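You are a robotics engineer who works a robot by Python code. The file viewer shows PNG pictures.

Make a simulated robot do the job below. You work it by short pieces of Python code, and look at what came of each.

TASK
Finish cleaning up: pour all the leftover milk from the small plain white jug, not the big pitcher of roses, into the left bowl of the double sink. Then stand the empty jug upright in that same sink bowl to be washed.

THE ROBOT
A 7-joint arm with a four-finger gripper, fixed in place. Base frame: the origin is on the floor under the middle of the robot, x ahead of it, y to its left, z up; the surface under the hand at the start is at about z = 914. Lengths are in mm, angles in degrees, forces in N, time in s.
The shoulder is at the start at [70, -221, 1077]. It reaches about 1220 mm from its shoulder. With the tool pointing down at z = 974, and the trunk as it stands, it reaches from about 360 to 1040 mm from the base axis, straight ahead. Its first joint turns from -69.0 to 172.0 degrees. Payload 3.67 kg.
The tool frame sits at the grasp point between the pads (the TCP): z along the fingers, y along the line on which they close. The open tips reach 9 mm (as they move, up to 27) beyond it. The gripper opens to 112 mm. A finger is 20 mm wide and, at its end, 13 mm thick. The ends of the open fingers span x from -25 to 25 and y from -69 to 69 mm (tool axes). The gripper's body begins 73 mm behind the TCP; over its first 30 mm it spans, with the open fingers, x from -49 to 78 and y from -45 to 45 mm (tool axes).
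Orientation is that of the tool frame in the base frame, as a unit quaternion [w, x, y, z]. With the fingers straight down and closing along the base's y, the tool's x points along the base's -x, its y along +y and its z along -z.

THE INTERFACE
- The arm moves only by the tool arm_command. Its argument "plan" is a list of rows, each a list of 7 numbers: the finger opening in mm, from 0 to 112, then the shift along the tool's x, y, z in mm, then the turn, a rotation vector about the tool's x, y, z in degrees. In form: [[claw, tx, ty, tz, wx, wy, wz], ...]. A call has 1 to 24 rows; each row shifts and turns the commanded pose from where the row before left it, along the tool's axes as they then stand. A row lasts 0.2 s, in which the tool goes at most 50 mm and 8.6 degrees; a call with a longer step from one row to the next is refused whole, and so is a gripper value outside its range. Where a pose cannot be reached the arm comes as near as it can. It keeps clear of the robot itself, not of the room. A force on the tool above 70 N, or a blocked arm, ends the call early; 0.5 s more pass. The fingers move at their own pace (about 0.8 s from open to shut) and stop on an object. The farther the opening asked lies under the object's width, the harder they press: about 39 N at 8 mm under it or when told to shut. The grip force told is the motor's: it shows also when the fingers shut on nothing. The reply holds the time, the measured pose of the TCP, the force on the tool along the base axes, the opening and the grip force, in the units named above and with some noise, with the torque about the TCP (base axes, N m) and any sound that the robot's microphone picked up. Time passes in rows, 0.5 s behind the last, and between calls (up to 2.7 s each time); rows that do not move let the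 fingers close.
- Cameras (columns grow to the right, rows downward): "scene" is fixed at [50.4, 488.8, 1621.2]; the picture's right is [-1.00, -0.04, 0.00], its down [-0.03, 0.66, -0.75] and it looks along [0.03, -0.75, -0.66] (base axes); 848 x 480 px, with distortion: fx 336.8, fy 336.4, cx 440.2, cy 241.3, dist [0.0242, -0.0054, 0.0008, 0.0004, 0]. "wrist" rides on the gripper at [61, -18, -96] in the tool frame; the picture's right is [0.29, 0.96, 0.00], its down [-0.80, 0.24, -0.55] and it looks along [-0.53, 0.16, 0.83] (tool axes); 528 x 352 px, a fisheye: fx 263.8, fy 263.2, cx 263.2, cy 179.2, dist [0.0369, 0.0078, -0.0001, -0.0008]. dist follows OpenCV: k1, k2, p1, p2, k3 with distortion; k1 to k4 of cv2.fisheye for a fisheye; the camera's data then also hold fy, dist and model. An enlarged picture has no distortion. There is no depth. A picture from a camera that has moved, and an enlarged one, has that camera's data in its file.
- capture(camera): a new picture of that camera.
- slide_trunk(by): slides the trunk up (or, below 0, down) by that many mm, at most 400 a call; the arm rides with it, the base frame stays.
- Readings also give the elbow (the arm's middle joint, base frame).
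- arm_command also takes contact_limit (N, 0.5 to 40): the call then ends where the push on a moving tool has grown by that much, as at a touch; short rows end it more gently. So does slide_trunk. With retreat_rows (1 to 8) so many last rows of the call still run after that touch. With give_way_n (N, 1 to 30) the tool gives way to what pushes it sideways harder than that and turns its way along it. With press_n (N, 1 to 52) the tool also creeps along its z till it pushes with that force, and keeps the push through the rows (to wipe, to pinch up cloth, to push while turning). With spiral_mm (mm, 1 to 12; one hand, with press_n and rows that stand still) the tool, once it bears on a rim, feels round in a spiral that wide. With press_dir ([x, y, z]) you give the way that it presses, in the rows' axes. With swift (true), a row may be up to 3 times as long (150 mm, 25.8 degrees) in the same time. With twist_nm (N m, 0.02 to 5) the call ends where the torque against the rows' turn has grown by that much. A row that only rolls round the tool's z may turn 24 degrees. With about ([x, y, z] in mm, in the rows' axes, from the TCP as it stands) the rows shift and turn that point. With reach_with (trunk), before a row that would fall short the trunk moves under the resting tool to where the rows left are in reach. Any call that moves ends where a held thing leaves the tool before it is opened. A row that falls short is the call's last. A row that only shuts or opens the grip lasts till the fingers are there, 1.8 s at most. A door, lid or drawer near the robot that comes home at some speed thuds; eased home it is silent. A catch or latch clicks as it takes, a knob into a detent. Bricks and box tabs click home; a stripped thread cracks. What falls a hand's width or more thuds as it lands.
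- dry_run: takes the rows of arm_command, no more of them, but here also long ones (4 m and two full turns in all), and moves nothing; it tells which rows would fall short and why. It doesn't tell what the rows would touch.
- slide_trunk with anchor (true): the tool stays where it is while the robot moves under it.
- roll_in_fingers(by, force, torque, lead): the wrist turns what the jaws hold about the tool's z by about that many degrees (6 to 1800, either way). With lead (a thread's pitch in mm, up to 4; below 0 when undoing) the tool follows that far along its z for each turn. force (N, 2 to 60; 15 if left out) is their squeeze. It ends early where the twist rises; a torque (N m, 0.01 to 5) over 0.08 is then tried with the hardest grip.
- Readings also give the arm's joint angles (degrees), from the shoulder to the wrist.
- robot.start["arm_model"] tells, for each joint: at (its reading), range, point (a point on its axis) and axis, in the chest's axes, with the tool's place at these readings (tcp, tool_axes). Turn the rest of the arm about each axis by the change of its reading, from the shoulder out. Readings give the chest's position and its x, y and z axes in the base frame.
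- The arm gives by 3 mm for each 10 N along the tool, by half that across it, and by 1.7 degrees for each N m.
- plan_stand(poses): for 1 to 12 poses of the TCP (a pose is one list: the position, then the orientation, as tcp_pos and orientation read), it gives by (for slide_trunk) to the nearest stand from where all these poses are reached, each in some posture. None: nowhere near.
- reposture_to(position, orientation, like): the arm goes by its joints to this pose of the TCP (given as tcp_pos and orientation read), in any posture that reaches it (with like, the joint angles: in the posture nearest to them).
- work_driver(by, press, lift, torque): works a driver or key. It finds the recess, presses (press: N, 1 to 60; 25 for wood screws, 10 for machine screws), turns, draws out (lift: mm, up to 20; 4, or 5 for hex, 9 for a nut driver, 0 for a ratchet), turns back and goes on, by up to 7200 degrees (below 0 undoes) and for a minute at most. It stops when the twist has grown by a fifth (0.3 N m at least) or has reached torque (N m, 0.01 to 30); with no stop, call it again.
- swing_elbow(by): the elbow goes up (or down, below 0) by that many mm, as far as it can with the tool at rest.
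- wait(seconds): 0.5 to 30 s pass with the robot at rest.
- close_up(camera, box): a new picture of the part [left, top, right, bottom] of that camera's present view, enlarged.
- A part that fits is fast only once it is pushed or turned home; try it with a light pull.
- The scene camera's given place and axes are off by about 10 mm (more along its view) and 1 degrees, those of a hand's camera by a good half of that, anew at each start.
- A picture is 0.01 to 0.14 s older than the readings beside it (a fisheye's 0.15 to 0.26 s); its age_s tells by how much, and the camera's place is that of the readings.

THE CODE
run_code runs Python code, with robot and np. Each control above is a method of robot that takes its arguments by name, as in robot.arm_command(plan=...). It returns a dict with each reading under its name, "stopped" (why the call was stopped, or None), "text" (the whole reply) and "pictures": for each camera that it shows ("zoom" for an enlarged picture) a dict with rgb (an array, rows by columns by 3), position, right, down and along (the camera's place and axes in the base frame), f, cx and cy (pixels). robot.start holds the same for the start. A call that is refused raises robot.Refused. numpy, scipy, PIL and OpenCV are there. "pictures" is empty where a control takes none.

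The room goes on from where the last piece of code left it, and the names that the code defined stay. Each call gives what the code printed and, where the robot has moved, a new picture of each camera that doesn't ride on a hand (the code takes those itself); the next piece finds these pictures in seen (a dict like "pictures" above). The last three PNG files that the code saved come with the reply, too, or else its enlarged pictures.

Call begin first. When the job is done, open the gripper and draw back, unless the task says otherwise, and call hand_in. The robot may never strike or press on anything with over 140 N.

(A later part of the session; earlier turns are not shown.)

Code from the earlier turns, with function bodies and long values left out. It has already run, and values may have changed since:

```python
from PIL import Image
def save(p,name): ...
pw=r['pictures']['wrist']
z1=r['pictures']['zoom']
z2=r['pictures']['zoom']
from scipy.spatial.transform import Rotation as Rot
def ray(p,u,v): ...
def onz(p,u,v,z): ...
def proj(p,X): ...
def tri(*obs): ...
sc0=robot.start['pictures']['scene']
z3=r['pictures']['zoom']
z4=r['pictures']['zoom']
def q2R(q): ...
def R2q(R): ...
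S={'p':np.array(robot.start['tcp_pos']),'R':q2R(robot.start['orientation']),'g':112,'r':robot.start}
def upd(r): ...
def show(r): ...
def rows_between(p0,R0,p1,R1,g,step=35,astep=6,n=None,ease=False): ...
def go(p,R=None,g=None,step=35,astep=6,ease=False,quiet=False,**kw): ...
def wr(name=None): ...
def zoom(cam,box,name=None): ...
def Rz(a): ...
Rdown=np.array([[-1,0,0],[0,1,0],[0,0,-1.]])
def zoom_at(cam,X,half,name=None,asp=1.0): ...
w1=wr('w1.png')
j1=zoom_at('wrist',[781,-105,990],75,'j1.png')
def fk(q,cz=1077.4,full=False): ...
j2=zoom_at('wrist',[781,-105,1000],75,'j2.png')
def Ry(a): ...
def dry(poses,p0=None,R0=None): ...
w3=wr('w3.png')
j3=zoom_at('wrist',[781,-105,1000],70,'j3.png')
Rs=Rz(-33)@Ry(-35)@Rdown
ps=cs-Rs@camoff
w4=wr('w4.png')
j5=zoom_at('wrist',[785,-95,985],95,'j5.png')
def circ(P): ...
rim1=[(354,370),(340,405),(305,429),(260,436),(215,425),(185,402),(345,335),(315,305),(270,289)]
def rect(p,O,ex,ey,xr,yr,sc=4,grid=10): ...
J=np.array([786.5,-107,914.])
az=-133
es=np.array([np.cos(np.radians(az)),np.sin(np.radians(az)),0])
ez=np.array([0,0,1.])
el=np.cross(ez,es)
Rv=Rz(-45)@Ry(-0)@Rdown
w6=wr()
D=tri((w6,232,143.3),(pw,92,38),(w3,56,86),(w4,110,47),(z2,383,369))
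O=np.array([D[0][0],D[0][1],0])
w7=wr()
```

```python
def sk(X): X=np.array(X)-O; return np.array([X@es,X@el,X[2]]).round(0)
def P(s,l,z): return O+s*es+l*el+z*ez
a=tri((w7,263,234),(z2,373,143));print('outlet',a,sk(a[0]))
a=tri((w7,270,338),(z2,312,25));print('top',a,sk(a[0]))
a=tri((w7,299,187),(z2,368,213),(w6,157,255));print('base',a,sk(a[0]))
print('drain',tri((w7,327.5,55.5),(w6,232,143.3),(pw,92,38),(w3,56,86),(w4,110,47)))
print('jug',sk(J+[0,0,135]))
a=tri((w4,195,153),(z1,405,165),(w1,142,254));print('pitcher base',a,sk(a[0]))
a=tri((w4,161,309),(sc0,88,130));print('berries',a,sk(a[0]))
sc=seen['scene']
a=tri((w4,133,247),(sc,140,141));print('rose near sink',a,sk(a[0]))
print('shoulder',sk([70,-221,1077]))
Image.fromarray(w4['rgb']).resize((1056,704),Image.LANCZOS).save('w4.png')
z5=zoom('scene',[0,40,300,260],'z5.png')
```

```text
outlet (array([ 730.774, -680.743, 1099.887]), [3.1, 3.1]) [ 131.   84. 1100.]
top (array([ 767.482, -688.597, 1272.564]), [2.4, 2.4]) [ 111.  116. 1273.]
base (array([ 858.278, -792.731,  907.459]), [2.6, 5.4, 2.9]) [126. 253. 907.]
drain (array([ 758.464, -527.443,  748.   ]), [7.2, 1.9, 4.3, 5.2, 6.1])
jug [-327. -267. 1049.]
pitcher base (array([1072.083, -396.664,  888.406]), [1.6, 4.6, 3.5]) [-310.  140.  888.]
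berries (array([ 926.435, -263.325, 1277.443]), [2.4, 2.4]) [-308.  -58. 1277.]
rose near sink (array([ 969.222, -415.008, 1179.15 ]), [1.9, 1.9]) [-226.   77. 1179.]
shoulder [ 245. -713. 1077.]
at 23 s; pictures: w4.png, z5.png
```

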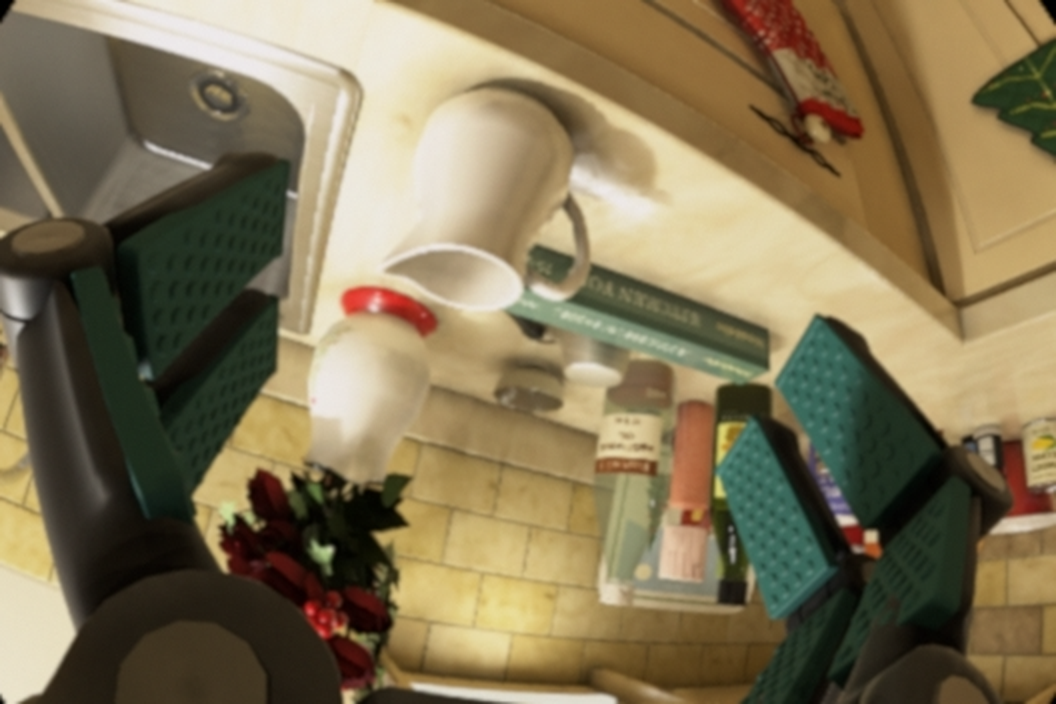

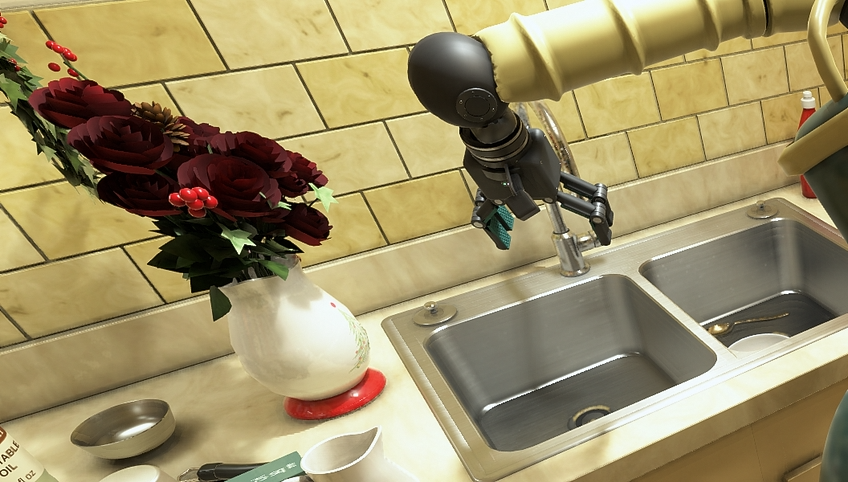

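```python
phi=40
def Rtool(azim,pitch):
    e=np.array([np.cos(np.radians(azim)),np.sin(np.radians(azim)),0]);c,s=np.cos(np.radians(pitch)),np.sin(np.radians(pitch))
    z=e*c-ez*s;x=e*s+ez*c;return np.stack([x,np.cross(z,x),z],1)
r=go([660,-170,1210],Rdown)
Jc=J+1.0*el-1.0*es
Rg=Rtool(-133,phi); pg=Jc+[0,0,124]
ppre=pg-110*Rg[:,2]
path=[(ppre+[0,0,100],Rg),(ppre,Rg),(pg,Rg),(pg+[0,0,80],Rg),(P(-50,-110,1100),Rg)]
for t in(30,60,75,90,105,120,130): path.append((P(-40,-90,1030-0.4*t),Rtool(-133,phi+t)))
for t in(90,45,0): path.append((P(0,-100,1060),Rtool(-133,phi+t)))
path.append((P(50,-115,860),Rg))
d=dry(path); print({k:v for k,v in d.items() if k not in('text','pictures')})
def ik(q,p,R,cz=1077.4,it=30):
    q=np.array(q,float)
    for i in range(it):
        pp,RR,pts,axs=fk(q,cz,True)
        e=np.r_[(p-pp)/300,Rot.from_matrix(R@RR.T).as_rotvec()]
        if np.linalg.norm(e)<1e-4:break
        Jm=np.vstack([np.cross(axs,pp-pts).T/300,axs.T])
        q+=np.degrees(Jm.T@np.linalg.solve(Jm@Jm.T+1e-4*np.eye(6),e))
    return q
q=np.array(S['r']['joint angles']);pp,RR=S['p'],S['R']
for p,R in path:
    rv=Rot.from_matrix(RR.T@R).as_rotvec()
    for s in np.linspace(0,1,11)[1:]: q=ik(q,pp+(p-pp)*s,RR@Rot.from_rotvec(rv*s).as_matrix())
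    pp,RR=p,R; f=fk(q,full=True);print(q.round(0),'elbow',sk(f[2][3]),'wrist',sk(f[2][5]))
```

```text
{'stopped': None, 'clock': 25.9, 'tcp_pos': [659.1, -169.6, 1207.9], 'orientation': [0.0, -0.001, 1.0, -0.002], 'force': [-1.0, 0.8, 0.0], 'ft_torque': [0.0, 0.02, -0.04], 'gripper_width': 111.8, 'grasp_force': 0.0, 'joint angles': [143.6, 39.0, 58.9, 101.7, -50.6, -90.1, 51.1], 'elbow': [335.6, -525.3, 1408.3], 'chest position': [-0.1, -0.2, 1077.8]}
would fall short: row 1, 2 (row 1: the arm would meet the robot's body; short by 51.0 mm and 15.0 degrees; another posture of the arm reaches the last pose; with reach_with the robot looks for a place from which the rows are in reach)
{'stopped': None, 'would fall short': "row 1, 2 (row 1: the arm would meet the robot's body; short by 51.0 mm and 15.0 degrees; another posture of the arm reaches the last pose; with reach_with the robot looks for a place from which the rows are in reach)"}
[ 117.   -5.   55.   33.  -65. -142.  -26.] elbow [-130. -420. 1289.] wrist [-582. -266. 1351.]
[ 113.   -1.   56.   43.  -62. -135.  -16.] elbow [-116. -386. 1262.] wrist [-582. -266. 1251.]
[ 115.   11.   56.   67.  -58. -126.   -3.] elbow [ -29. -317. 1277.] wrist [-498. -266. 1180.]
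[ 119.   10.   57.   64.  -57. -131.   -6.] elbow [ -24. -333. 1311.] wrist [-498. -266. 1260.]
[ 128.   39.   49.   86.  -73. -128.  -16.] elbow [ 235. -250. 1316.] wrist [-220. -110. 1242.]
[ 126.   53.   55.   94.  -74. -104.  -14.] elbow [ 342. -234. 1259.] wrist [-116.  -90. 1226.]
[126.  67.  62. 102. -74. -82. -15.] elbow [ 452. -250. 1198.] wrist [  -2.  -90. 1224.]
[124.  74.  64. 106. -72. -70. -18.] elbow [ 500. -266. 1161.] wrist [  54.  -90. 1201.]
[121.  80.  65. 108. -68. -57. -24.] elbow [ 540. -286. 1127.] wrist [ 102.  -90. 1164.]
[118.  85.  65. 110. -59. -42. -35.] elbow [ 571. -307. 1099.] wrist [ 141.  -90. 1115.]
[113.  88.  65. 111. -38. -29. -57.] elbow [ 590. -322. 1082.] wrist [ 168.  -90. 1058.]
[109.  89.  64. 111. -11. -25. -85.] elbow [ 594. -325. 1076.] wrist [ 178.  -90. 1016.]
[123.  84.  72. 109. -67. -66. -23.] elbow [ 564. -303. 1117.] wrist [ 142. -100. 1230.]
[ 126.   65.   67.  100.  -75. -102.  -14.] elbow [ 434. -246. 1213.] wrist [ -19. -100. 1281.]
[ 123.   47.   55.   92.  -80. -130.  -15.] elbow [ 290. -229. 1266.] wrist [-170. -100. 1202.]
[ 112.   53.   50.   99.  -86. -116.   -8.] elbow [ 316. -208. 1185.] wrist [-120. -115. 1002.]
at 26 s; pictures: scene
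```

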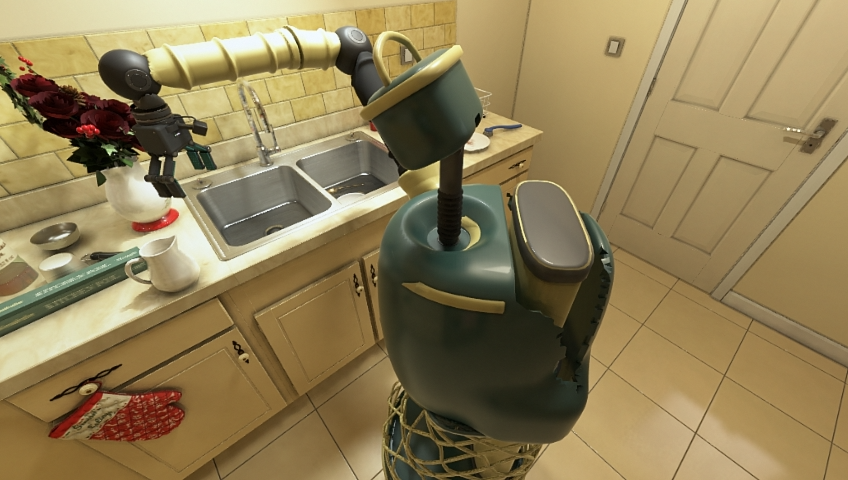

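```python
from scipy.optimize import least_squares
def iks(p,R,cz,qi,j3=None):
    def f(q):
        pp,RR=fk(q,cz); e=np.r_[(p-pp)/3,np.degrees(Rot.from_matrix(R@RR.T).as_rotvec())]
        return np.r_[e,(q[2]-j3)] if j3 is not None else np.r_[e,0.001*(q-qi)]
    s=least_squares(f,qi); return s.x,s.cost
for ph in(40,50):
  Rg=Rtool(-133,ph)
  for cz in(1077,1227,1377):
    for j3 in(-10,10,30):
        out=[]
        for p in(pg-70*Rg[:,2],pg,pg+[0,0,50]):
            q,c=iks(p,Rg,cz,np.array([130,0,j3,70,-40,-100,0.]),j3); out.append(q.round(0))
        print(ph,cz,j3,out[0],out[1],out[2][5],fk(q,cz,True)[2][3].round(0))
```

```text
40 1077 -10 [ 126.  -24.  -10.   54.   -9. -112.  -42.] [ 130.  -25.  -10.   67.   -8. -102.  -42.] -106.0 [ 445.  -12. 1373.]
40 1077 10 [ 126.  -15.   10.   54.  -24. -115.  -31.] [ 130.  -12.   10.   67.  -24. -106.  -28.] -109.0 [ 467. -104. 1394.]
40 1077 30 [ 123.   -5.   30.   54.  -40. -121.  -21.] [ 126.   -0.   30.   67.  -40. -113.  -16.] -116.0 [ 497. -197. 1375.]
40 1227 -10 [ 118.  -25.  -10.   57.   -7. -102.  -36.] [120. -25. -10.  68.  -7. -93. -36.] -96.0 [ 482.   -4. 1461.]
40 1227 10 [ 118.  -15.   10.   57.  -24. -105.  -25.] [120. -13.  10.  68. -25. -97. -23.] -99.0 [ 510. -102. 1480.]
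40 1227 30 [ 115.   -5.   30.   57.  -41. -112.  -15.] [ 116.   -0.   30.   68.  -43. -105.  -11.] -107.0 [ 538. -201. 1455.]
40 1377 -10 [107. -24. -10.  54.  -8. -96. -31.] [108. -24. -10.  63.  -9. -87. -30.] -89.0 [ 524.  -11. 1525.]
40 1377 10 [107. -15.  10.  54. -27. -99. -21.] [108. -12.  10.  63. -28. -91. -18.] -93.0 [ 552. -104. 1536.]
40 1377 30 [ 103.   -5.   30.   54.  -45. -105.  -12.] [104.  -1.  30.  63. -47. -99.  -8.] -101.0 [ 574. -197. 1508.]
50 1077 -10 [ 132.  -24.  -10.   60.   -2. -103.  -42.] [134. -25. -10.  72.  -2. -94. -43.] -98.0 [ 425.  -15. 1399.]
50 1077 10 [ 132.  -13.   10.   60.  -19. -105.  -30.] [134. -11.  10.  72. -20. -96. -28.] -100.0 [ 447. -116. 1422.]
50 1077 30 [ 128.   -2.   30.   60.  -35. -111.  -19.] [ 129.    2.   30.   72.  -37. -103.  -15.] -107.0 [ 478. -216. 1401.]
50 1227 -10 [124. -25. -10.  65.  -1. -92. -38.] [125. -25. -10.  74.  -1. -83. -38.] -86.0 [ 464.   -5. 1491.]
50 1227 10 [124. -13.  10.  65. -20. -94. -25.] [125. -11.  10.  74. -22. -86. -23.] -89.0 [ 492. -113. 1513.]
50 1227 30 [ 120.   -2.   30.   65.  -38. -101.  -13.] [120.   2.  30.  74. -41. -94. -10.] -97.0 [ 522. -222. 1486.]
50 1377 -10 [113. -25. -10.  63.  -2. -84. -33.] [112. -24. -10.  70.  -3. -76. -32.] -78.0 [ 510.   -9. 1559.]
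50 1377 10 [113. -13.  10.  63. -23. -86. -21.] [112. -11.  10.  70. -25. -79. -18.] -81.0 [ 540. -114. 1575.]
50 1377 30 [109.  -2.  30.  63. -43. -93. -10.] [108.   2.  30.  70. -46. -88.  -7.] -90.0 [ 564. -219. 1543.]
at 26 s; pictures: none, as the robot has not moved
```

```python
r=upd(robot.slide_trunk(by=200,anchor=True));show(r)
r=upd(robot.swing_elbow(by=120));show(r)
phi=45
Rg=Rtool(-133,phi); pg=Jc+[0,0,124]
ppre=pg-80*Rg[:,2]
path=[(ppre+[0,0,80],Rg),(ppre,Rg),(pg,Rg),(pg+[0,0,60],Rg),(P(-50,-110,1100),Rg)]
for t in(30,60,75,90,105,120,130): path.append((P(-40,-90,1030-0.4*t),Rtool(-133,phi+t)))
for t in(90,45,0): path.append((P(0,-100,1060),Rtool(-133,phi+t)))
path.append((P(50,-115,860),Rg))
d=dry(path)
def sim(path):
  q=np.array(S['r']['joint angles']);pp,RR=S['p'],S['R'];cz=S['r']['chest position'][2]
  for p,R in path:
    rv=Rot.from_matrix(RR.T@R).as_rotvec()
    for s in np.linspace(0,1,11)[1:]: q=ik(q,pp+(p-pp)*s,RR@Rot.from_rotvec(rv*s).as_matrix(),cz)
    pp,RR=p,R; f=fk(q,cz,full=True);print(q.round(0),'elbow',sk(f[2][3]),'wrist',sk(f[2][5]))
sim(path)
```

```text
{'stopped': None, 'clock': 29.4, 'tcp_pos': [659.2, -169.2, 1207.5], 'orientation': [0.0, 0.0, 1.0, -0.002], 'force': [-0.2, -0.3, 0.3], 'ft_torque': [-0.01, 0.01, 0.02], 'gripper_width': 111.8, 'grasp_force': 0.1, 'joint angles': [134.1, 41.3, 52.4, 113.3, -62.2, -74.2, 57.3], 'elbow': [378.1, -545.1, 1548.7], 'chest position': [-0.0, 0.1, 1276.6]}
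{'stopped': None, 'clock': 30.8, 'tcp_pos': [659.8, -168.7, 1208.8], 'orientation': [0.0, 0.0, 1.0, -0.002], 'force': [0.1, 0.5, 0.4], 'ft_torque': [-0.03, -0.02, -0.02], 'gripper_width': 111.8, 'grasp_force': 0.1, 'joint angles': [148.9, 27.0, 29.9, 113.3, -44.9, -57.8, 44.1], 'elbow': [339.9, -442.3, 1662.7], 'chest position': [-0.7, -0.0, 1277.9]}
every row is in reach
[ 116.   -0.   38.   59.  -46. -112.  -12.] elbow [ -99. -381. 1484.] wrist [-541. -266. 1331.]
[ 112.   -1.   37.   59.  -47. -107.  -10.] elbow [-112. -372. 1443.] wrist [-541. -266. 1251.]
[ 112.    4.   36.   70.  -48. -100.   -6.] elbow [ -82. -343. 1446.] wrist [-485. -266. 1195.]
[ 116.    4.   36.   71.  -47. -103.   -7.] elbow [ -68. -349. 1481.] wrist [-485. -266. 1255.]
[128.  29.  24.  91. -62. -95. -16.] elbow [ 153. -269. 1535.] wrist [-207. -110. 1257.]
[128.  44.  27.  98. -68. -70. -15.] elbow [ 281. -238. 1490.] wrist [ -97.  -90. 1232.]
[131.  62.  30. 105. -72. -49. -19.] elbow [ 424. -246. 1425.] wrist [  17.  -90. 1220.]
[129.  70.  33. 107. -70. -39. -26.] elbow [ 483. -259. 1374.] wrist [  71.  -90. 1192.]
[122.  78.  38. 108. -60. -29. -41.] elbow [ 525. -276. 1325.] wrist [ 117.  -90. 1151.]
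[106.  82.  51. 107. -31. -21. -74.] elbow [ 549. -289. 1284.] wrist [ 152.  -90. 1099.]
[  84.   83.   69.  104.   14.  -24. -121.] elbow [ 554. -293. 1254.] wrist [ 174.  -90. 1039.]
[  75.   82.   74.  102.   34.  -33. -141.] elbow [ 546. -289. 1240.] wrist [181. -90. 997.]
[109.  87.  64. 112. -68. -42. -34.] elbow [ 582. -315. 1281.] wrist [ 157. -100. 1217.]
[114.  69.  61. 106. -84. -82. -13.] elbow [ 455. -241. 1348.] wrist [  -0. -100. 1282.]
[ 112.   48.   51.   94.  -83. -112.   -9.] elbow [ 279. -206. 1393.] wrist [-157. -100. 1217.]
[ 98.  49.  47.  93. -90. -98.  -5.] elbow [ 272. -193. 1304.] wrist [-107. -115. 1017.]
at 31 s; pictures: scene
```

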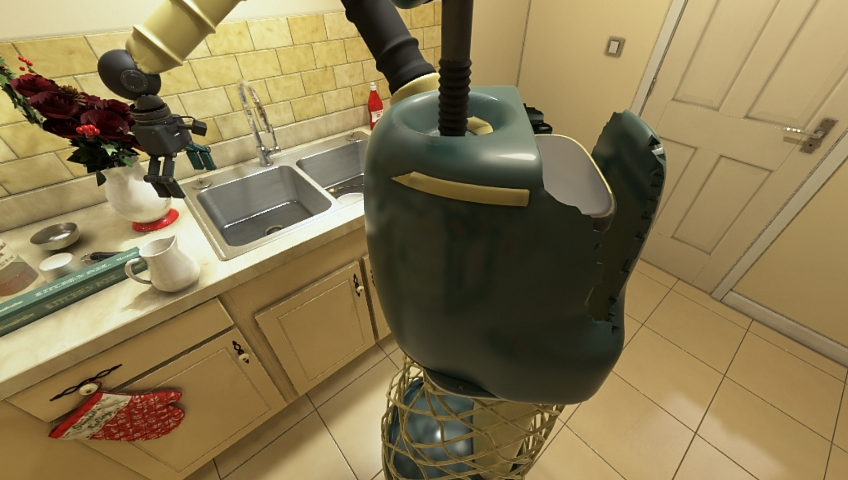

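```python
r=upd(robot.swing_elbow(by=45));show(r)
r=go(ppre+[0,0,90],Rg)
r=go(ppre,Rg,step=25)
r=upd(robot.wait(seconds=1.0));show(r)
w8=wr(); Image.fromarray(w8['rgb']).resize((1056,704),Image.LANCZOS).save('w8.png')
def ony(p,u,v,y):
    o,d=ray(p,u,v);o=S['R'].T@(o-S['p']);d=S['R'].T@d;return (o+d*(y-o[1])/d[1]).round(1)
print([ony(w8,u/2,v/2,-56) for u,v in[(290,162),(282,255),(150,378),(130,247),(277,297),(277,370)]])
print([ony(w8,u/2,v/2,56) for u,v in[(817,317),(777,381),(870,527),(942,455),(753,418),(718,468),(775,617),(838,565)]])
j8=zoom_at('wrist',Jc+[0,0,120],85)
rect(j8,J+[0,0,135],es,el,(-100,90),(-70,70)).save('b.png')
print('tcp in jug frame',(S['p']-J)@es,(S['p']-J)@el,(S['p']-J)[2])
z6=zoom('scene',[20,140,240,310],'z6.png')
```

```text
{'stopped': None, 'clock': 32.0, 'tcp_pos': [660.2, -170.2, 1208.9], 'orientation': [0.0, 0.0, 1.0, -0.001], 'force': [0.5, -0.3, -0.1], 'ft_torque': [0.01, -0.03, -0.01], 'gripper_width': 111.8, 'grasp_force': 0.1, 'joint angles': [153.4, 18.5, 21.2, 113.3, -33.4, -51.4, 34.5], 'elbow': [322.9, -374.8, 1706.1], 'chest position': [0.5, -0.6, 1276.2]}
{'stopped': None, 'clock': 35.4, 'tcp_pos': [827.9, -65.7, 1181.8], 'orientation': [-0.353, -0.368, 0.847, -0.153], 'force': [0.2, 0.9, -0.7], 'ft_torque': [0.02, 0.02, -0.01], 'gripper_width': 111.8, 'grasp_force': 0.0, 'joint angles': [119.3, -3.9, 30.5, 58.7, -39.0, -109.9, -15.9], 'elbow': [535.5, -167.0, 1501.9], 'chest position': [2.0, -0.1, 1276.6]}
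{'stopped': None, 'clock': 36.8, 'tcp_pos': [823.3, -64.1, 1096.9], 'orientation': [-0.353, -0.368, 0.846, -0.153], 'force': [-0.5, 0.8, -0.9], 'ft_torque': [0.0, -0.01, -0.04], 'gripper_width': 111.8, 'grasp_force': 0.1, 'joint angles': [114.1, -4.4, 29.4, 59.6, -39.8, -104.4, -13.5], 'elbow': [551.6, -161.4, 1459.1], 'chest position': [-0.8, -0.3, 1278.8]}
{'stopped': None, 'clock': 37.9, 'tcp_pos': [823.7, -64.2, 1096.7], 'orientation': [-0.352, -0.369, 0.847, -0.152], 'force': [0.7, -0.5, 1.0], 'ft_torque': [-0.02, -0.03, 0.01], 'gripper_width': 111.8, 'grasp_force': 0.0, 'joint angles': [114.1, -4.4, 29.4, 59.6, -39.8, -104.4, -13.5], 'elbow': [551.6, -161.4, 1459.1], 'chest position': [-0.3, -0.3, 1278.8]}
[array([ 28.4, -56. ,  -7.2]), array([  9.3, -56. ,  -6.6]), array([ 12.5, -56. , -52.4]), array([ 30.9, -56. , -53.2]), array([  0.4, -56. ,  -8. ]), array([-19.5, -56. ,  -6.6])]
[array([27. , 56. , -3.9]), array([ 8.6, 56. , -3.7]), array([ 10.3,  56. , -49.4]), array([ 28.9,  56. , -50.6]), array([-3.1, 56. , -3.7]), array([-21.2,  56. ,  -3.5]), array([-19.8,  56. , -49.2]), array([  0.3,  56. , -50.3])]
tcp in jug frame -56.672277423625474 -1.9831721104417497 182.70000000000005
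at 40 s; pictures: scene, w8.png, b.png, z6.png
```

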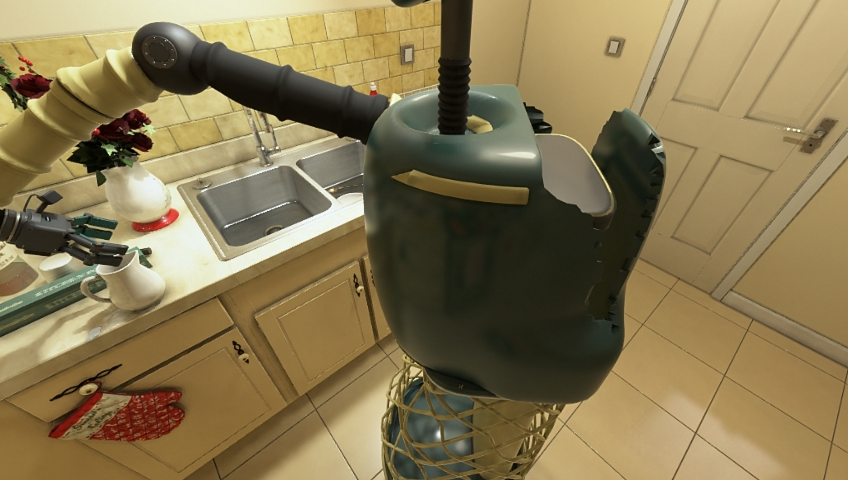

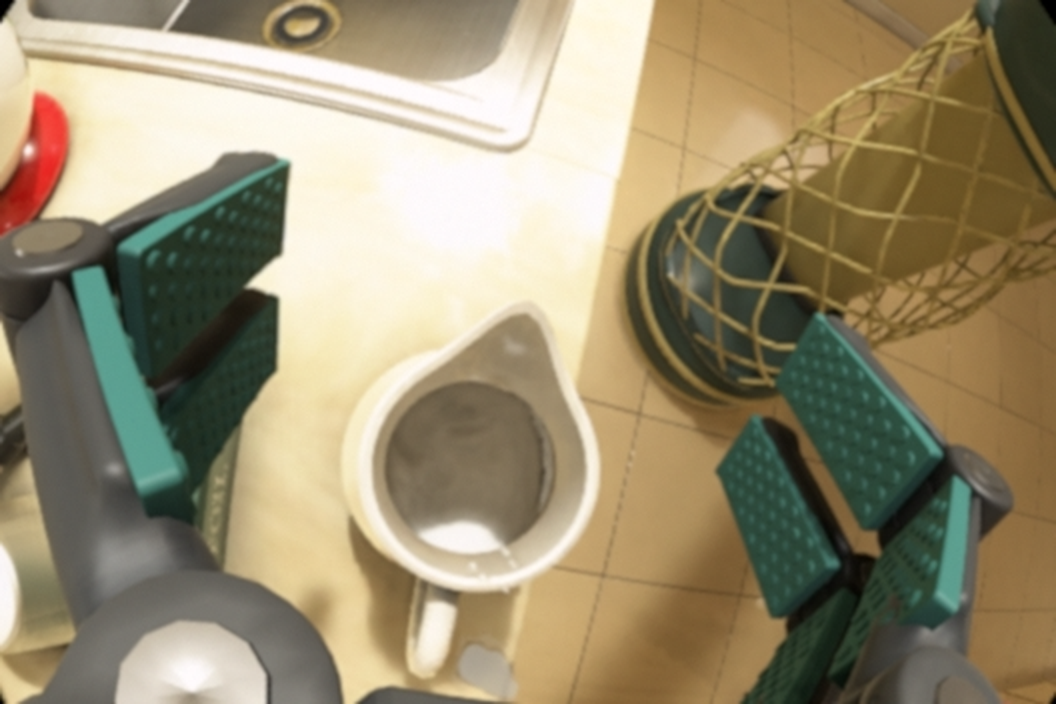

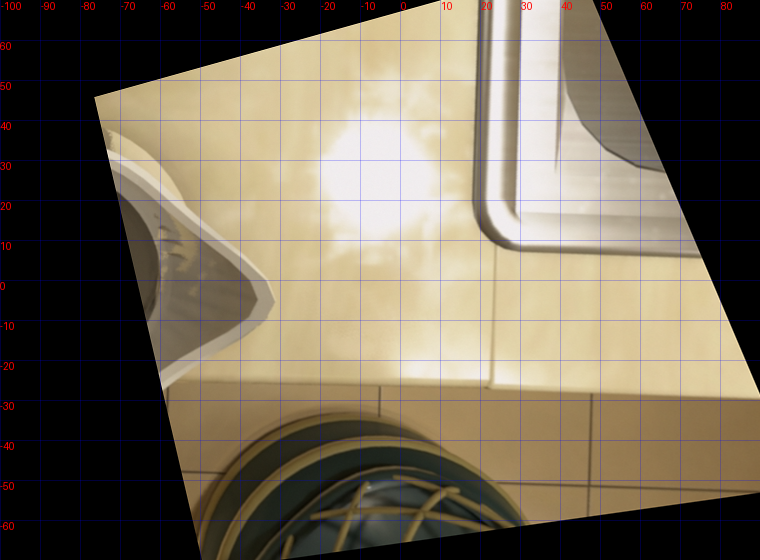

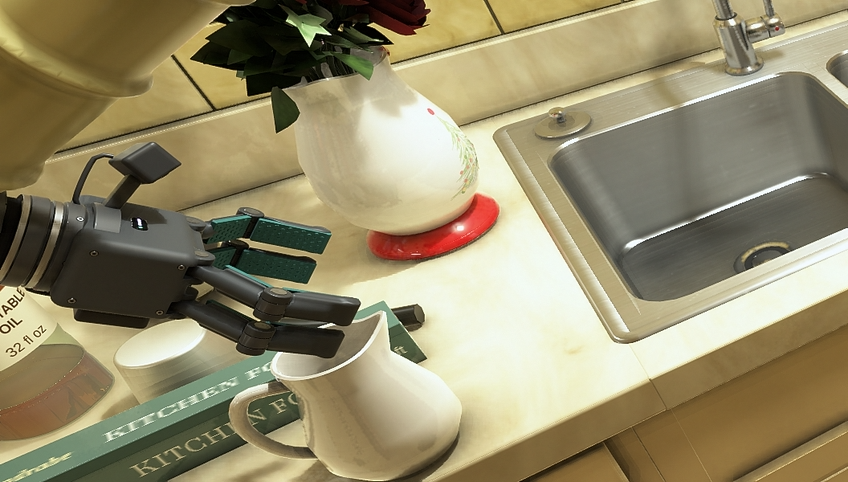

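```python
r=upd(robot.wait(seconds=2.0));show(r); print(r['text'])
w9=wr(); 
j9=zoom('wrist',[155,140,325,352],'j9.png')
j9b=zoom('wrist',[200,290,280,352],'j9b.png')
z7=zoom('scene',[60,235,190,330],'z7.png')
rimpx=[(598,470),(585,530),(545,572),(480,591),(420,577),(378,538),(358,480),(366,425),(590,425)]
print(circ(np.array([onz(w8,u/2,v/2,1049) for u,v in rimpx])),circ(np.array([onz(w9,u/2,v/2,1049) for u,v in rimpx])))
print('patch',[sk(onz(w8,u/2,v/2,914)) for u,v in[(462,650),(490,645),(515,690),(470,682)]])
```

```text
{'stopped': None, 'clock': 44.3, 'tcp_pos': [823.6, -64.1, 1096.7], 'orientation': [-0.352, -0.369, 0.847, -0.152], 'force': [-0.6, 0.4, -0.1], 'ft_torque': [-0.03, -0.01, 0.01], 'gripper_width': 111.8, 'grasp_force': 0.1, 'joint angles': [114.1, -4.4, 29.4, 59.6, -39.8, -104.4, -13.5], 'elbow': [551.6, -161.4, 1459.1], 'chest position': [-0.4, -0.3, 1278.8]}
clock: 44.3
tcp_pos: [823.6, -64.1, 1096.7]
orientation: [-0.352, -0.369, 0.847, -0.152]
force: [-0.6, 0.4, -0.1]
mean force: [-0.13, -0.1, 0.06]
ft_torque: [-0.03, -0.01, 0.01]
gripper_width: 111.8
grasp_force: 0.1
joint angles: [114.1, -4.4, 29.4, 59.6, -39.8, -104.4, -13.5]
elbow: [551.6, -161.4, 1459.1]
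trunk travel left (down, up): [-725.0, 115.0]
chest position: [-0.4, -0.3, 1278.8]
chest axes: [[1.0, 0.0, -0.0002], [0.0, 1.0, 0.0002], [0.0002, -0.0002, 1.0]]
(array([844.457, -42.556]), np.float64(36.72914679180268)) (array([844.453, -42.456]), np.float64(36.72887516674913))
patch [array([-518., -296.,  914.]), array([-512., -311.,  914.]), array([-538., -331.,  914.]), array([-537., -304.,  914.])]
at 44 s; pictures: scene, j9.png, j9b.png, z7.png
```

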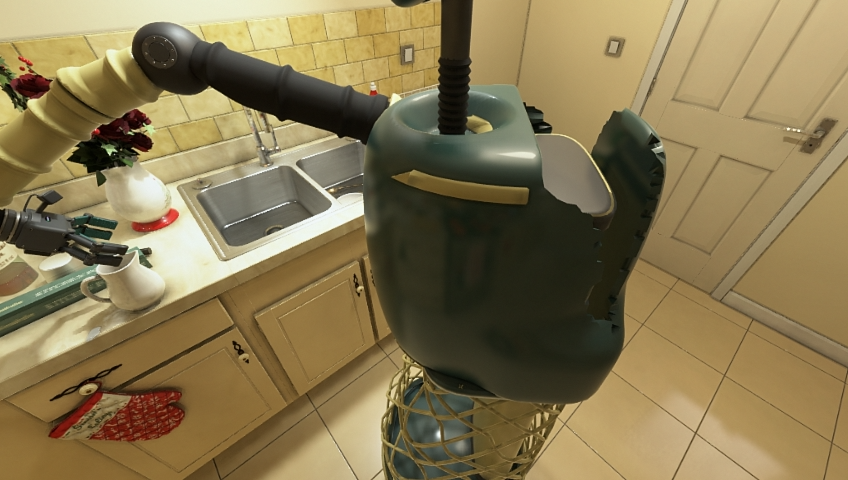

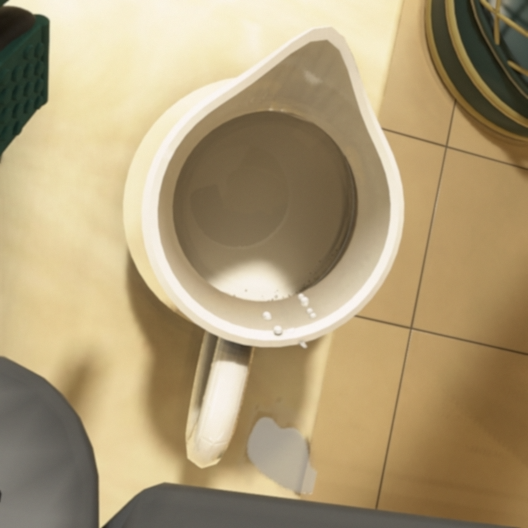

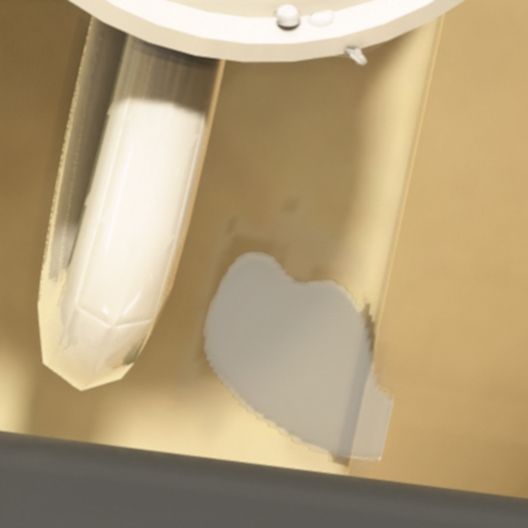

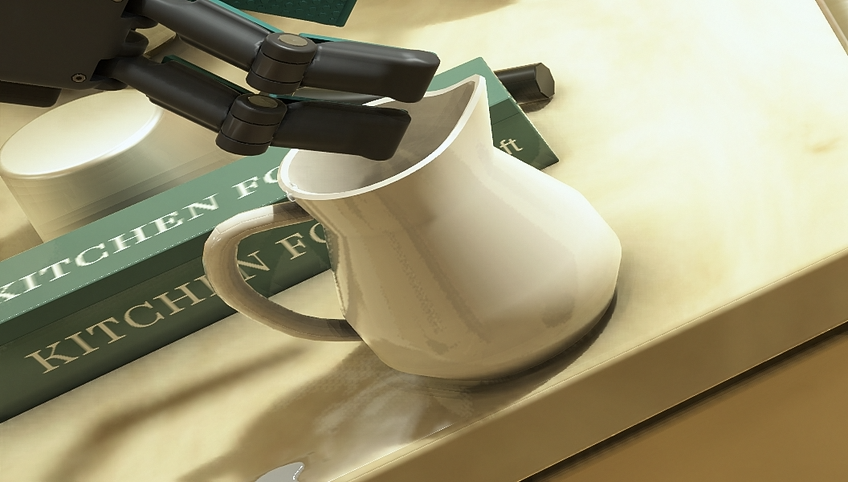

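```python
J2=np.array([844.5,-42.5,914.])
pg=J2+[0,0,124]
dry([(pg+[0,0,85],Rg),(pg,Rg),(pg+[0,0,60],Rg),(P(-50,-110,1100),Rg)])
r=go(pg+[0,0,85],Rg,step=20)
r=upd(robot.arm_command(plan=[[72,0,0,0,0,0,0]]*5));show(r)
w10=wr(); Image.fromarray(w10['rgb']).resize((1056,704),Image.LANCZOS).save('w10.png')
j10=zoom_at('wrist',J2+[0,0,130],85,'j10.png')
z8=zoom('scene',[0,170,200,330],'z8.png')
```

```text
every row is in reach
{'stopped': None, 'clock': 45.2, 'tcp_pos': [845.7, -42.7, 1123.3], 'orientation': [-0.348, -0.367, 0.849, -0.152], 'force': [0.1, -0.7, -0.6], 'ft_torque': [0.03, -0.01, 0.0], 'gripper_width': 111.8, 'grasp_force': 0.1, 'joint angles': [113.1, -6.8, 29.5, 52.6, -39.3, -108.4, -15.7], 'elbow': [553.2, -141.8, 1453.4], 'chest position': [-0.6, -0.6, 1278.8]}
{'stopped': None, 'clock': 46.5, 'tcp_pos': [846.3, -42.1, 1123.9], 'orientation': [-0.348, -0.368, 0.849, -0.152], 'force': [-1.0, 0.4, -0.2], 'ft_torque': [0.03, 0.02, 0.0], 'gripper_width': 71.7, 'grasp_force': 0.1, 'joint angles': [113.1, -6.8, 29.5, 52.6, -39.3, -108.4, -15.7], 'elbow': [554.6, -141.0, 1449.9], 'chest position': [-0.4, -0.3, 1278.8]}
at 47 s; pictures: scene, w10.png, j10.png, z8.png
```

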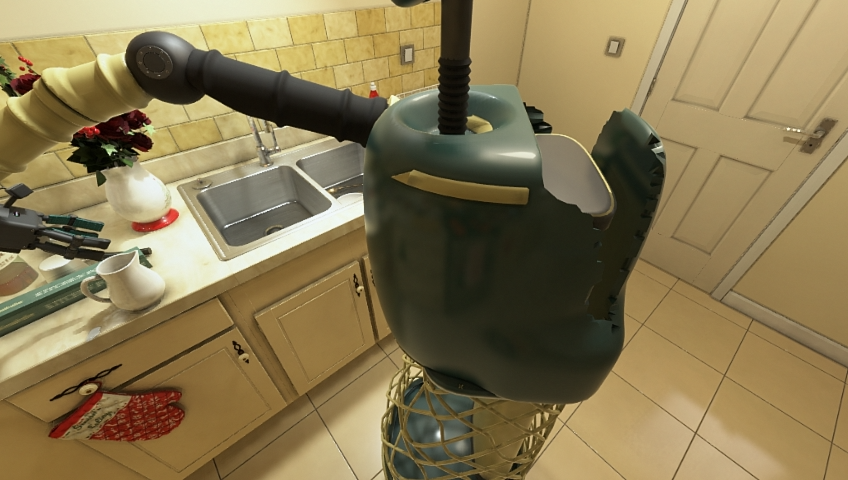

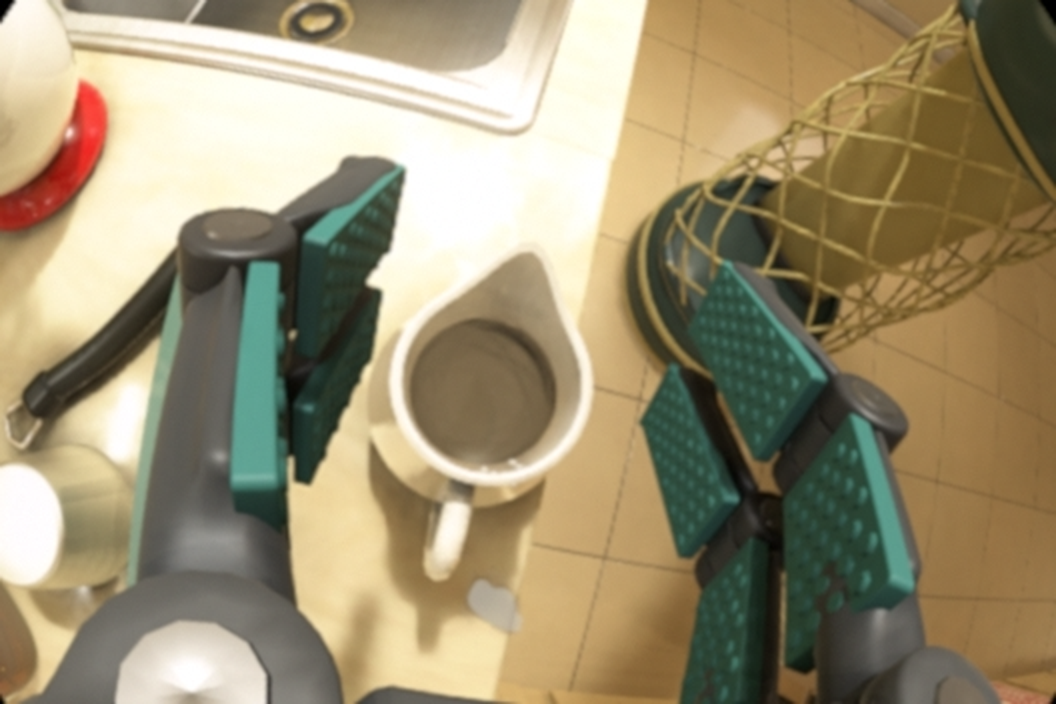

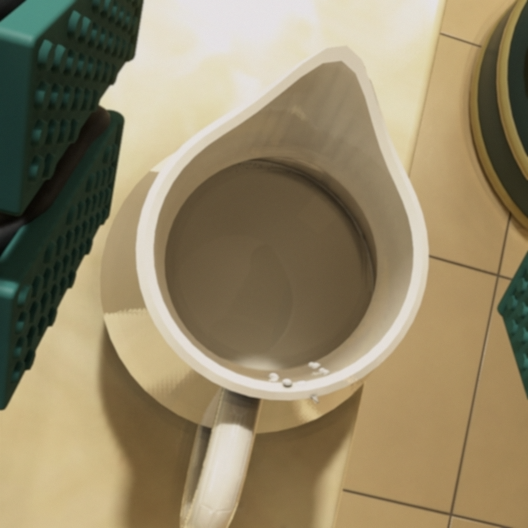

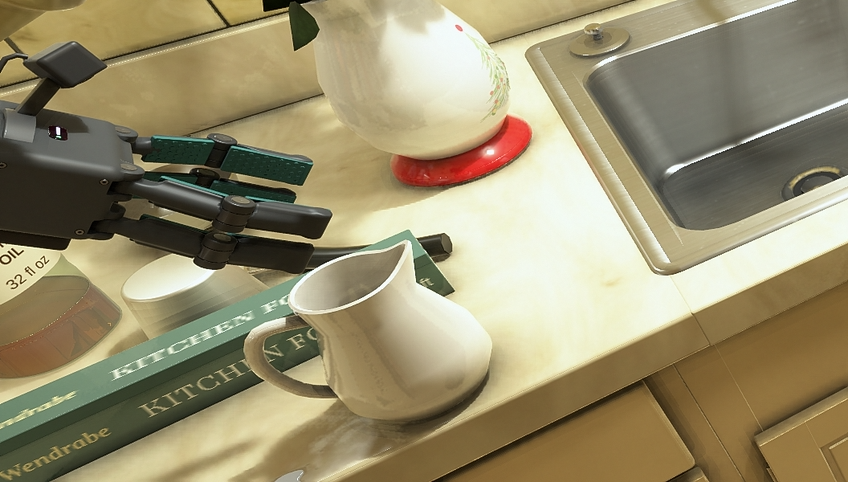

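```python
print([ony(w10,u/2,v/2,-36) for u,v in[(404,169),(391,250),(312,358),(322,243),(380,291),(373,358),(307,478)]])
print([ony(w10,u/2,v/2,36) for u,v in[(724,264),(689,331),(757,456),(812,385),(671,366),(641,420),(681,555),(730,508)]])
rim10=[(428,255),(415,310),(385,358),(340,390),(280,399),(220,387),(170,348),(142,290),(138,240),(150,190)]
rim9=[(403,215),(393,270),(360,315),(315,342),(260,346),(205,327),(165,292),(143,235),(145,180)]
for z in(1039,1044,1049,1054): print(z,circ(np.array([onz(j10,u,v,z) for u,v in rim10])),circ(np.array([onz(j9,u,v,z) for u,v in rim9])))
rimz3=[(340,335),(330,380),(295,412),(240,430),(185,420),(148,392),(133,350),(325,290)]
rimj2=[(390,180),(380,245),(345,300),(290,332),(235,336),(170,310),(125,260),(100,185),(378,100)]
for z in(1039,1044,1049,1054): print(z,circ(np.array([onz(z3,u,v,z) for u,v in rimz3])),circ(np.array([onz(j2,u,v,z) for u,v in rimj2])))
print('box corner',tri((z3,56,379),(j2,84,440)),tri((z3,56,379),(j2,84,440),(z7,559,160)))
rect(j10,J2+[0,0,135],es,el,(-100,90),(-70,70)).save('b.png')
```

```text
[array([ 27.1, -36. ,  18.9]), array([  4.9, -36. ,  23.9]), array([ 11.9, -36. , -34.3]), array([ 30.5, -36. , -34.8]), array([ -4. , -36. ,  18.4]), array([-29.2, -36. ,  25. ]), array([-15. , -36. , -34.2])]
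[array([30.6, 36. ,  7.1]), array([12.4, 36. ,  7.7]), array([ 14.2,  36. , -36. ]), array([ 30.4,  36. , -37.1]), array([ 2.2, 36. ,  7.5]), array([-15.9,  36. ,   7.9]), array([-13.7,  36. , -36.2]), array([  3.8,  36. , -38.5])]
1039 (array([839.803, -43.091]), np.float64(38.43870615055415)) (array([843.233, -41.274]), np.float64(39.34609859316776))
1044 (array([840.728, -42.911]), np.float64(37.451072385136825)) (array([843.683, -41.759]), np.float64(38.16948081228127))
1049 (array([841.653, -42.732]), np.float64(36.46343861969755)) (array([844.134, -42.244]), np.float64(36.9928630313752))
1054 (array([842.578, -42.552]), np.float64(35.475804854281115)) (array([844.584, -42.73 ]), np.float64(35.81624525048413))
1039 (array([ 789.081, -101.966]), np.float64(37.69543508514276)) (array([ 782.076, -110.066]), np.float64(38.15930993033716))
1044 (array([ 786.388, -103.556]), np.float64(36.929267705355635)) (array([ 782.089, -109.923]), np.float64(37.38810318155066))
1049 (array([ 783.695, -105.146]), np.float64(36.16310032557872)) (array([ 782.101, -109.78 ]), np.float64(36.61689643273809))
1054 (array([ 781.003, -106.736]), np.float64(35.39693294579696)) (array([ 782.114, -109.637]), np.float64(35.8456896839743))
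box corner (array([ 893.832, -155.443,  931.636]), [1.3, 1.3]) (array([ 896.784, -155.62 ,  924.746]), [1.8, 1.9, 0.8])
at 47 s; pictures: b.png
```

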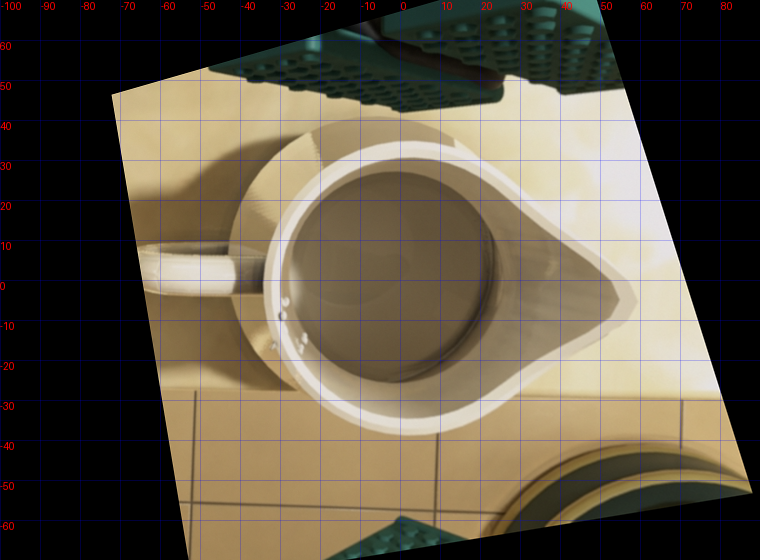

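```python
Cm=np.stack([pw['right'],pw['down'],pw['along']],1); Ct=Rdown.T@Cm  # cam axes in tool
def corr(p,x):
    p=dict(p); C=np.stack([p['right'],p['down'],p['along']],1); Rt=C@Ct.T
    p['position']=np.array(p['position'])+Rt@x[:3]; C2=Rt@Rot.from_rotvec(np.radians(x[3:6])).as_matrix()@Ct
    p['right'],p['down'],p['along']=C2.T; return p
def corrs(p,x):
    p=dict(p); C=np.stack([p['right'],p['down'],p['along']],1)
    p['position']=np.array(p['position'])+x[:3]; C2=Rot.from_rotvec(np.radians(x[3:6])).as_matrix()@C
    p['right'],p['down'],p['along']=C2.T; return p
feats={'drain':[(w7,327.5,55.5),(w6,232,143.3),(pw,92,38),(w3,56,86),(w4,109,47),(w8,152,12),(w10,158.5,9.5)],
 'spout':[(j1,138,323),(j3,147,127),(j5,94,401),(w4,192.5,134.5)],
 'box':[(z3,56,379),(j2,84,440),(w3,177,209),(w6,442,163)],
 'spout2':[(j9,329,28),(j10,340,46)]}
sfe={'spout':(z4,483,81),'box':(z7,559,160),'spout2':(z7,481,76)}
def res(x,v=False):
    out=[]
    for k,obs in feats.items():
        ob=[(corr(p,x),u,w) for p,u,w in obs]
        if k in sfe: ob.append((corrs(sfe[k][0],x[6:]),)+sfe[k][1:])
        X,e=tri(*ob)
        if v: print(k,X,e)
        for p,u,w in ob:
            o,d=ray(p,u,w); dd=X-o; out+=list(np.cross(d,dd)/max(np.linalg.norm(dd)/250,1))
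        if k=='box': out.append((X[2]-914)/2)
    for X,ob in((J+0,[(j3,rimpx0),(j1,rim1),(z3,rimz3),(j2,rimj2)]),):
        for p,px in ob:
            Q=np.array([onz(corr(p,x),u,w,x[14]) for u,w in px]); out+=list((np.linalg.norm(Q[:,:2]-x[12:14],axis=1)-x[15])*0.5)
    for p,px in((j9,rim9),(j10,rim10)):
        Q=np.array([onz(corr(p,x),u,w,x[14]) for u,w in px]); out+=list((np.linalg.norm(Q[:,:2]-x[16:18],axis=1)-x[15])*0.5)
    out+=list(x[:3]/8)+list(x[3:6]/0.6)+list(x[6:9]/10)+list(x[9:12]/1)
    return np.array(out)
rimpx0=[(398,300),(385,360),(345,415),(290,438),(230,436),(170,405),(135,360),(120,310),(385,245)]
x0=np.r_[np.zeros(12),786,-107,1049,36,844,-42]
s=least_squares(res,x0); print(s.x,s.cost,0.5*(res(x0)**2).sum()); res(s.x,True); XC=s.x
```

```text
Traceback (most recent call last):
  File "code19", line 35, in <module>
    s=least_squares(res,x0); print(s.x,s.cost,0.5*(res(x0)**2).sum()); res(s.x,True); XC=s.x
  File "code19", line 19, in res
    ob=[(corr(p,x),u,w) for p,u,w in obs]
         ~~~~^^^^^
  File "code19", line 4, in corr
    p=dict(p); C=np.stack([p['right'],p['down'],p['along']],1); Rt=C@Ct.T
TypeError: 'int' object is not iterable
at 47 s; pictures: none, as the robot has not moved
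```

```python
feats['spout']=[(j1,138,323),(w3,199.5,96.5),(j5,94,401),(w4,192.5,134.5)]
def res(x,v=False):
    out=[]
    for k,obs in feats.items():
        ob=[(corr(p,x),u,w) for p,u,w in obs]
        if k in sfe: ob.append((corrs(sfe[k][0],x[6:]),)+sfe[k][1:])
        X,e=tri(*ob)
        if v: print(k,X,e)
        for p,u,w in ob:
            o,d=ray(p,u,w); dd=X-o; out+=list(np.cross(d,dd)/max(np.linalg.norm(dd)/250,1))
        if k=='box': out.append((X[2]-914)/3)
    for p,px in [(j1,rim1),(z3,rimz3),(j2,rimj2)]:
        Q=np.array([onz(corr(p,x),u,w,x[14]) for u,w in px]); out+=list((np.linalg.norm(Q[:,:2]-x[12:14],axis=1)-x[15])*0.5)
    for p,px in((j9,rim9),(j10,rim10)):
        Q=np.array([onz(corr(p,x),u,w,x[14]) for u,w in px]); out+=list((np.linalg.norm(Q[:,:2]-x[16:18],axis=1)-x[15])*0.5)
    out+=list(x[:3]/8)+list(x[3:6]/0.6)+list(x[6:9]/10)+list(x[9:12]/1)
    return np.array(out)
s=least_squares(res,x0); print(s.x,s.cost,0.5*(res(x0)**2).sum()); res(s.x,True); XC=s.x
w10c=corr(w10,XC)
print([ony(w10c,u/2,v/2,-36) for u,v in[(404,169),(391,250),(312,358),(322,243),(380,291),(373,358),(307,478)]])
print([ony(w10c,u/2,v/2,36) for u,v in[(724,264),(689,331),(757,456),(812,385),(671,366),(641,420),(681,555),(730,508)]])
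```

```text
[  -7.522    1.258   14.735    0.546    0.008    0.235    3.151    1.787   -3.096    0.098    0.078   -0.067  789.032 -109.627 1039.499   35.365
  840.523  -46.755] 14.953826911327484 80.35756003824994
drain [ 759.878 -534.922  739.772] [0.7, 0.5, 1.9, 0.6, 1.1, 1.4, 1.4]
spout [ 756.888 -143.446 1051.166] [2.3, 1.9, 0.4, 2.3, 1.7]
box [ 902.029 -158.379  915.275] [1.1, 1.2, 1.8, 0.8, 1.6]
spout2 [ 808.202  -81.126 1054.76 ] [0.6, 0.8, 0.3]
[array([ 19.7, -36. ,  33.6]), array([ -2.2, -36. ,  37.8]), array([  3.3, -36. , -18.3]), array([ 22.2, -36. , -18.5]), array([-11.1, -36. ,  32.3]), array([-35.4, -36. ,  38. ]), array([-23.8, -36. , -18.5])]
[array([23. , 36. , 22.1]), array([ 4.7, 36. , 22.8]), array([  7. ,  36. , -21.3]), array([ 23. ,  36. , -22.5]), array([-5.5, 36. , 22.7]), array([-23.6,  36. ,  23.2]), array([-20.9,  36. , -21.4]), array([ -3.4,  36. , -23.8])]
at 47 s; pictures: none, as the robot has not moved
```

```python
J1=np.array([788.8,-109.3,914])
im=rect(corr(j5,XC),J1,es,ez,(-90,70),(50,150),sc=6,grid=5); im.save('a.png')
J2=np.array([840.5,-46.8,914.])
rect(corr(j10,XC),J2+[0,0,126],es,el,(-100,90),(-70,70)).save('b.png')
im=rect(corrs(z4,XC[6:]),J1,es,ez,(-90,70),(50,150),sc=6,grid=5); im.save('c.png')
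```

```text
at 47 s; pictures: a.png, b.png, c.png
```

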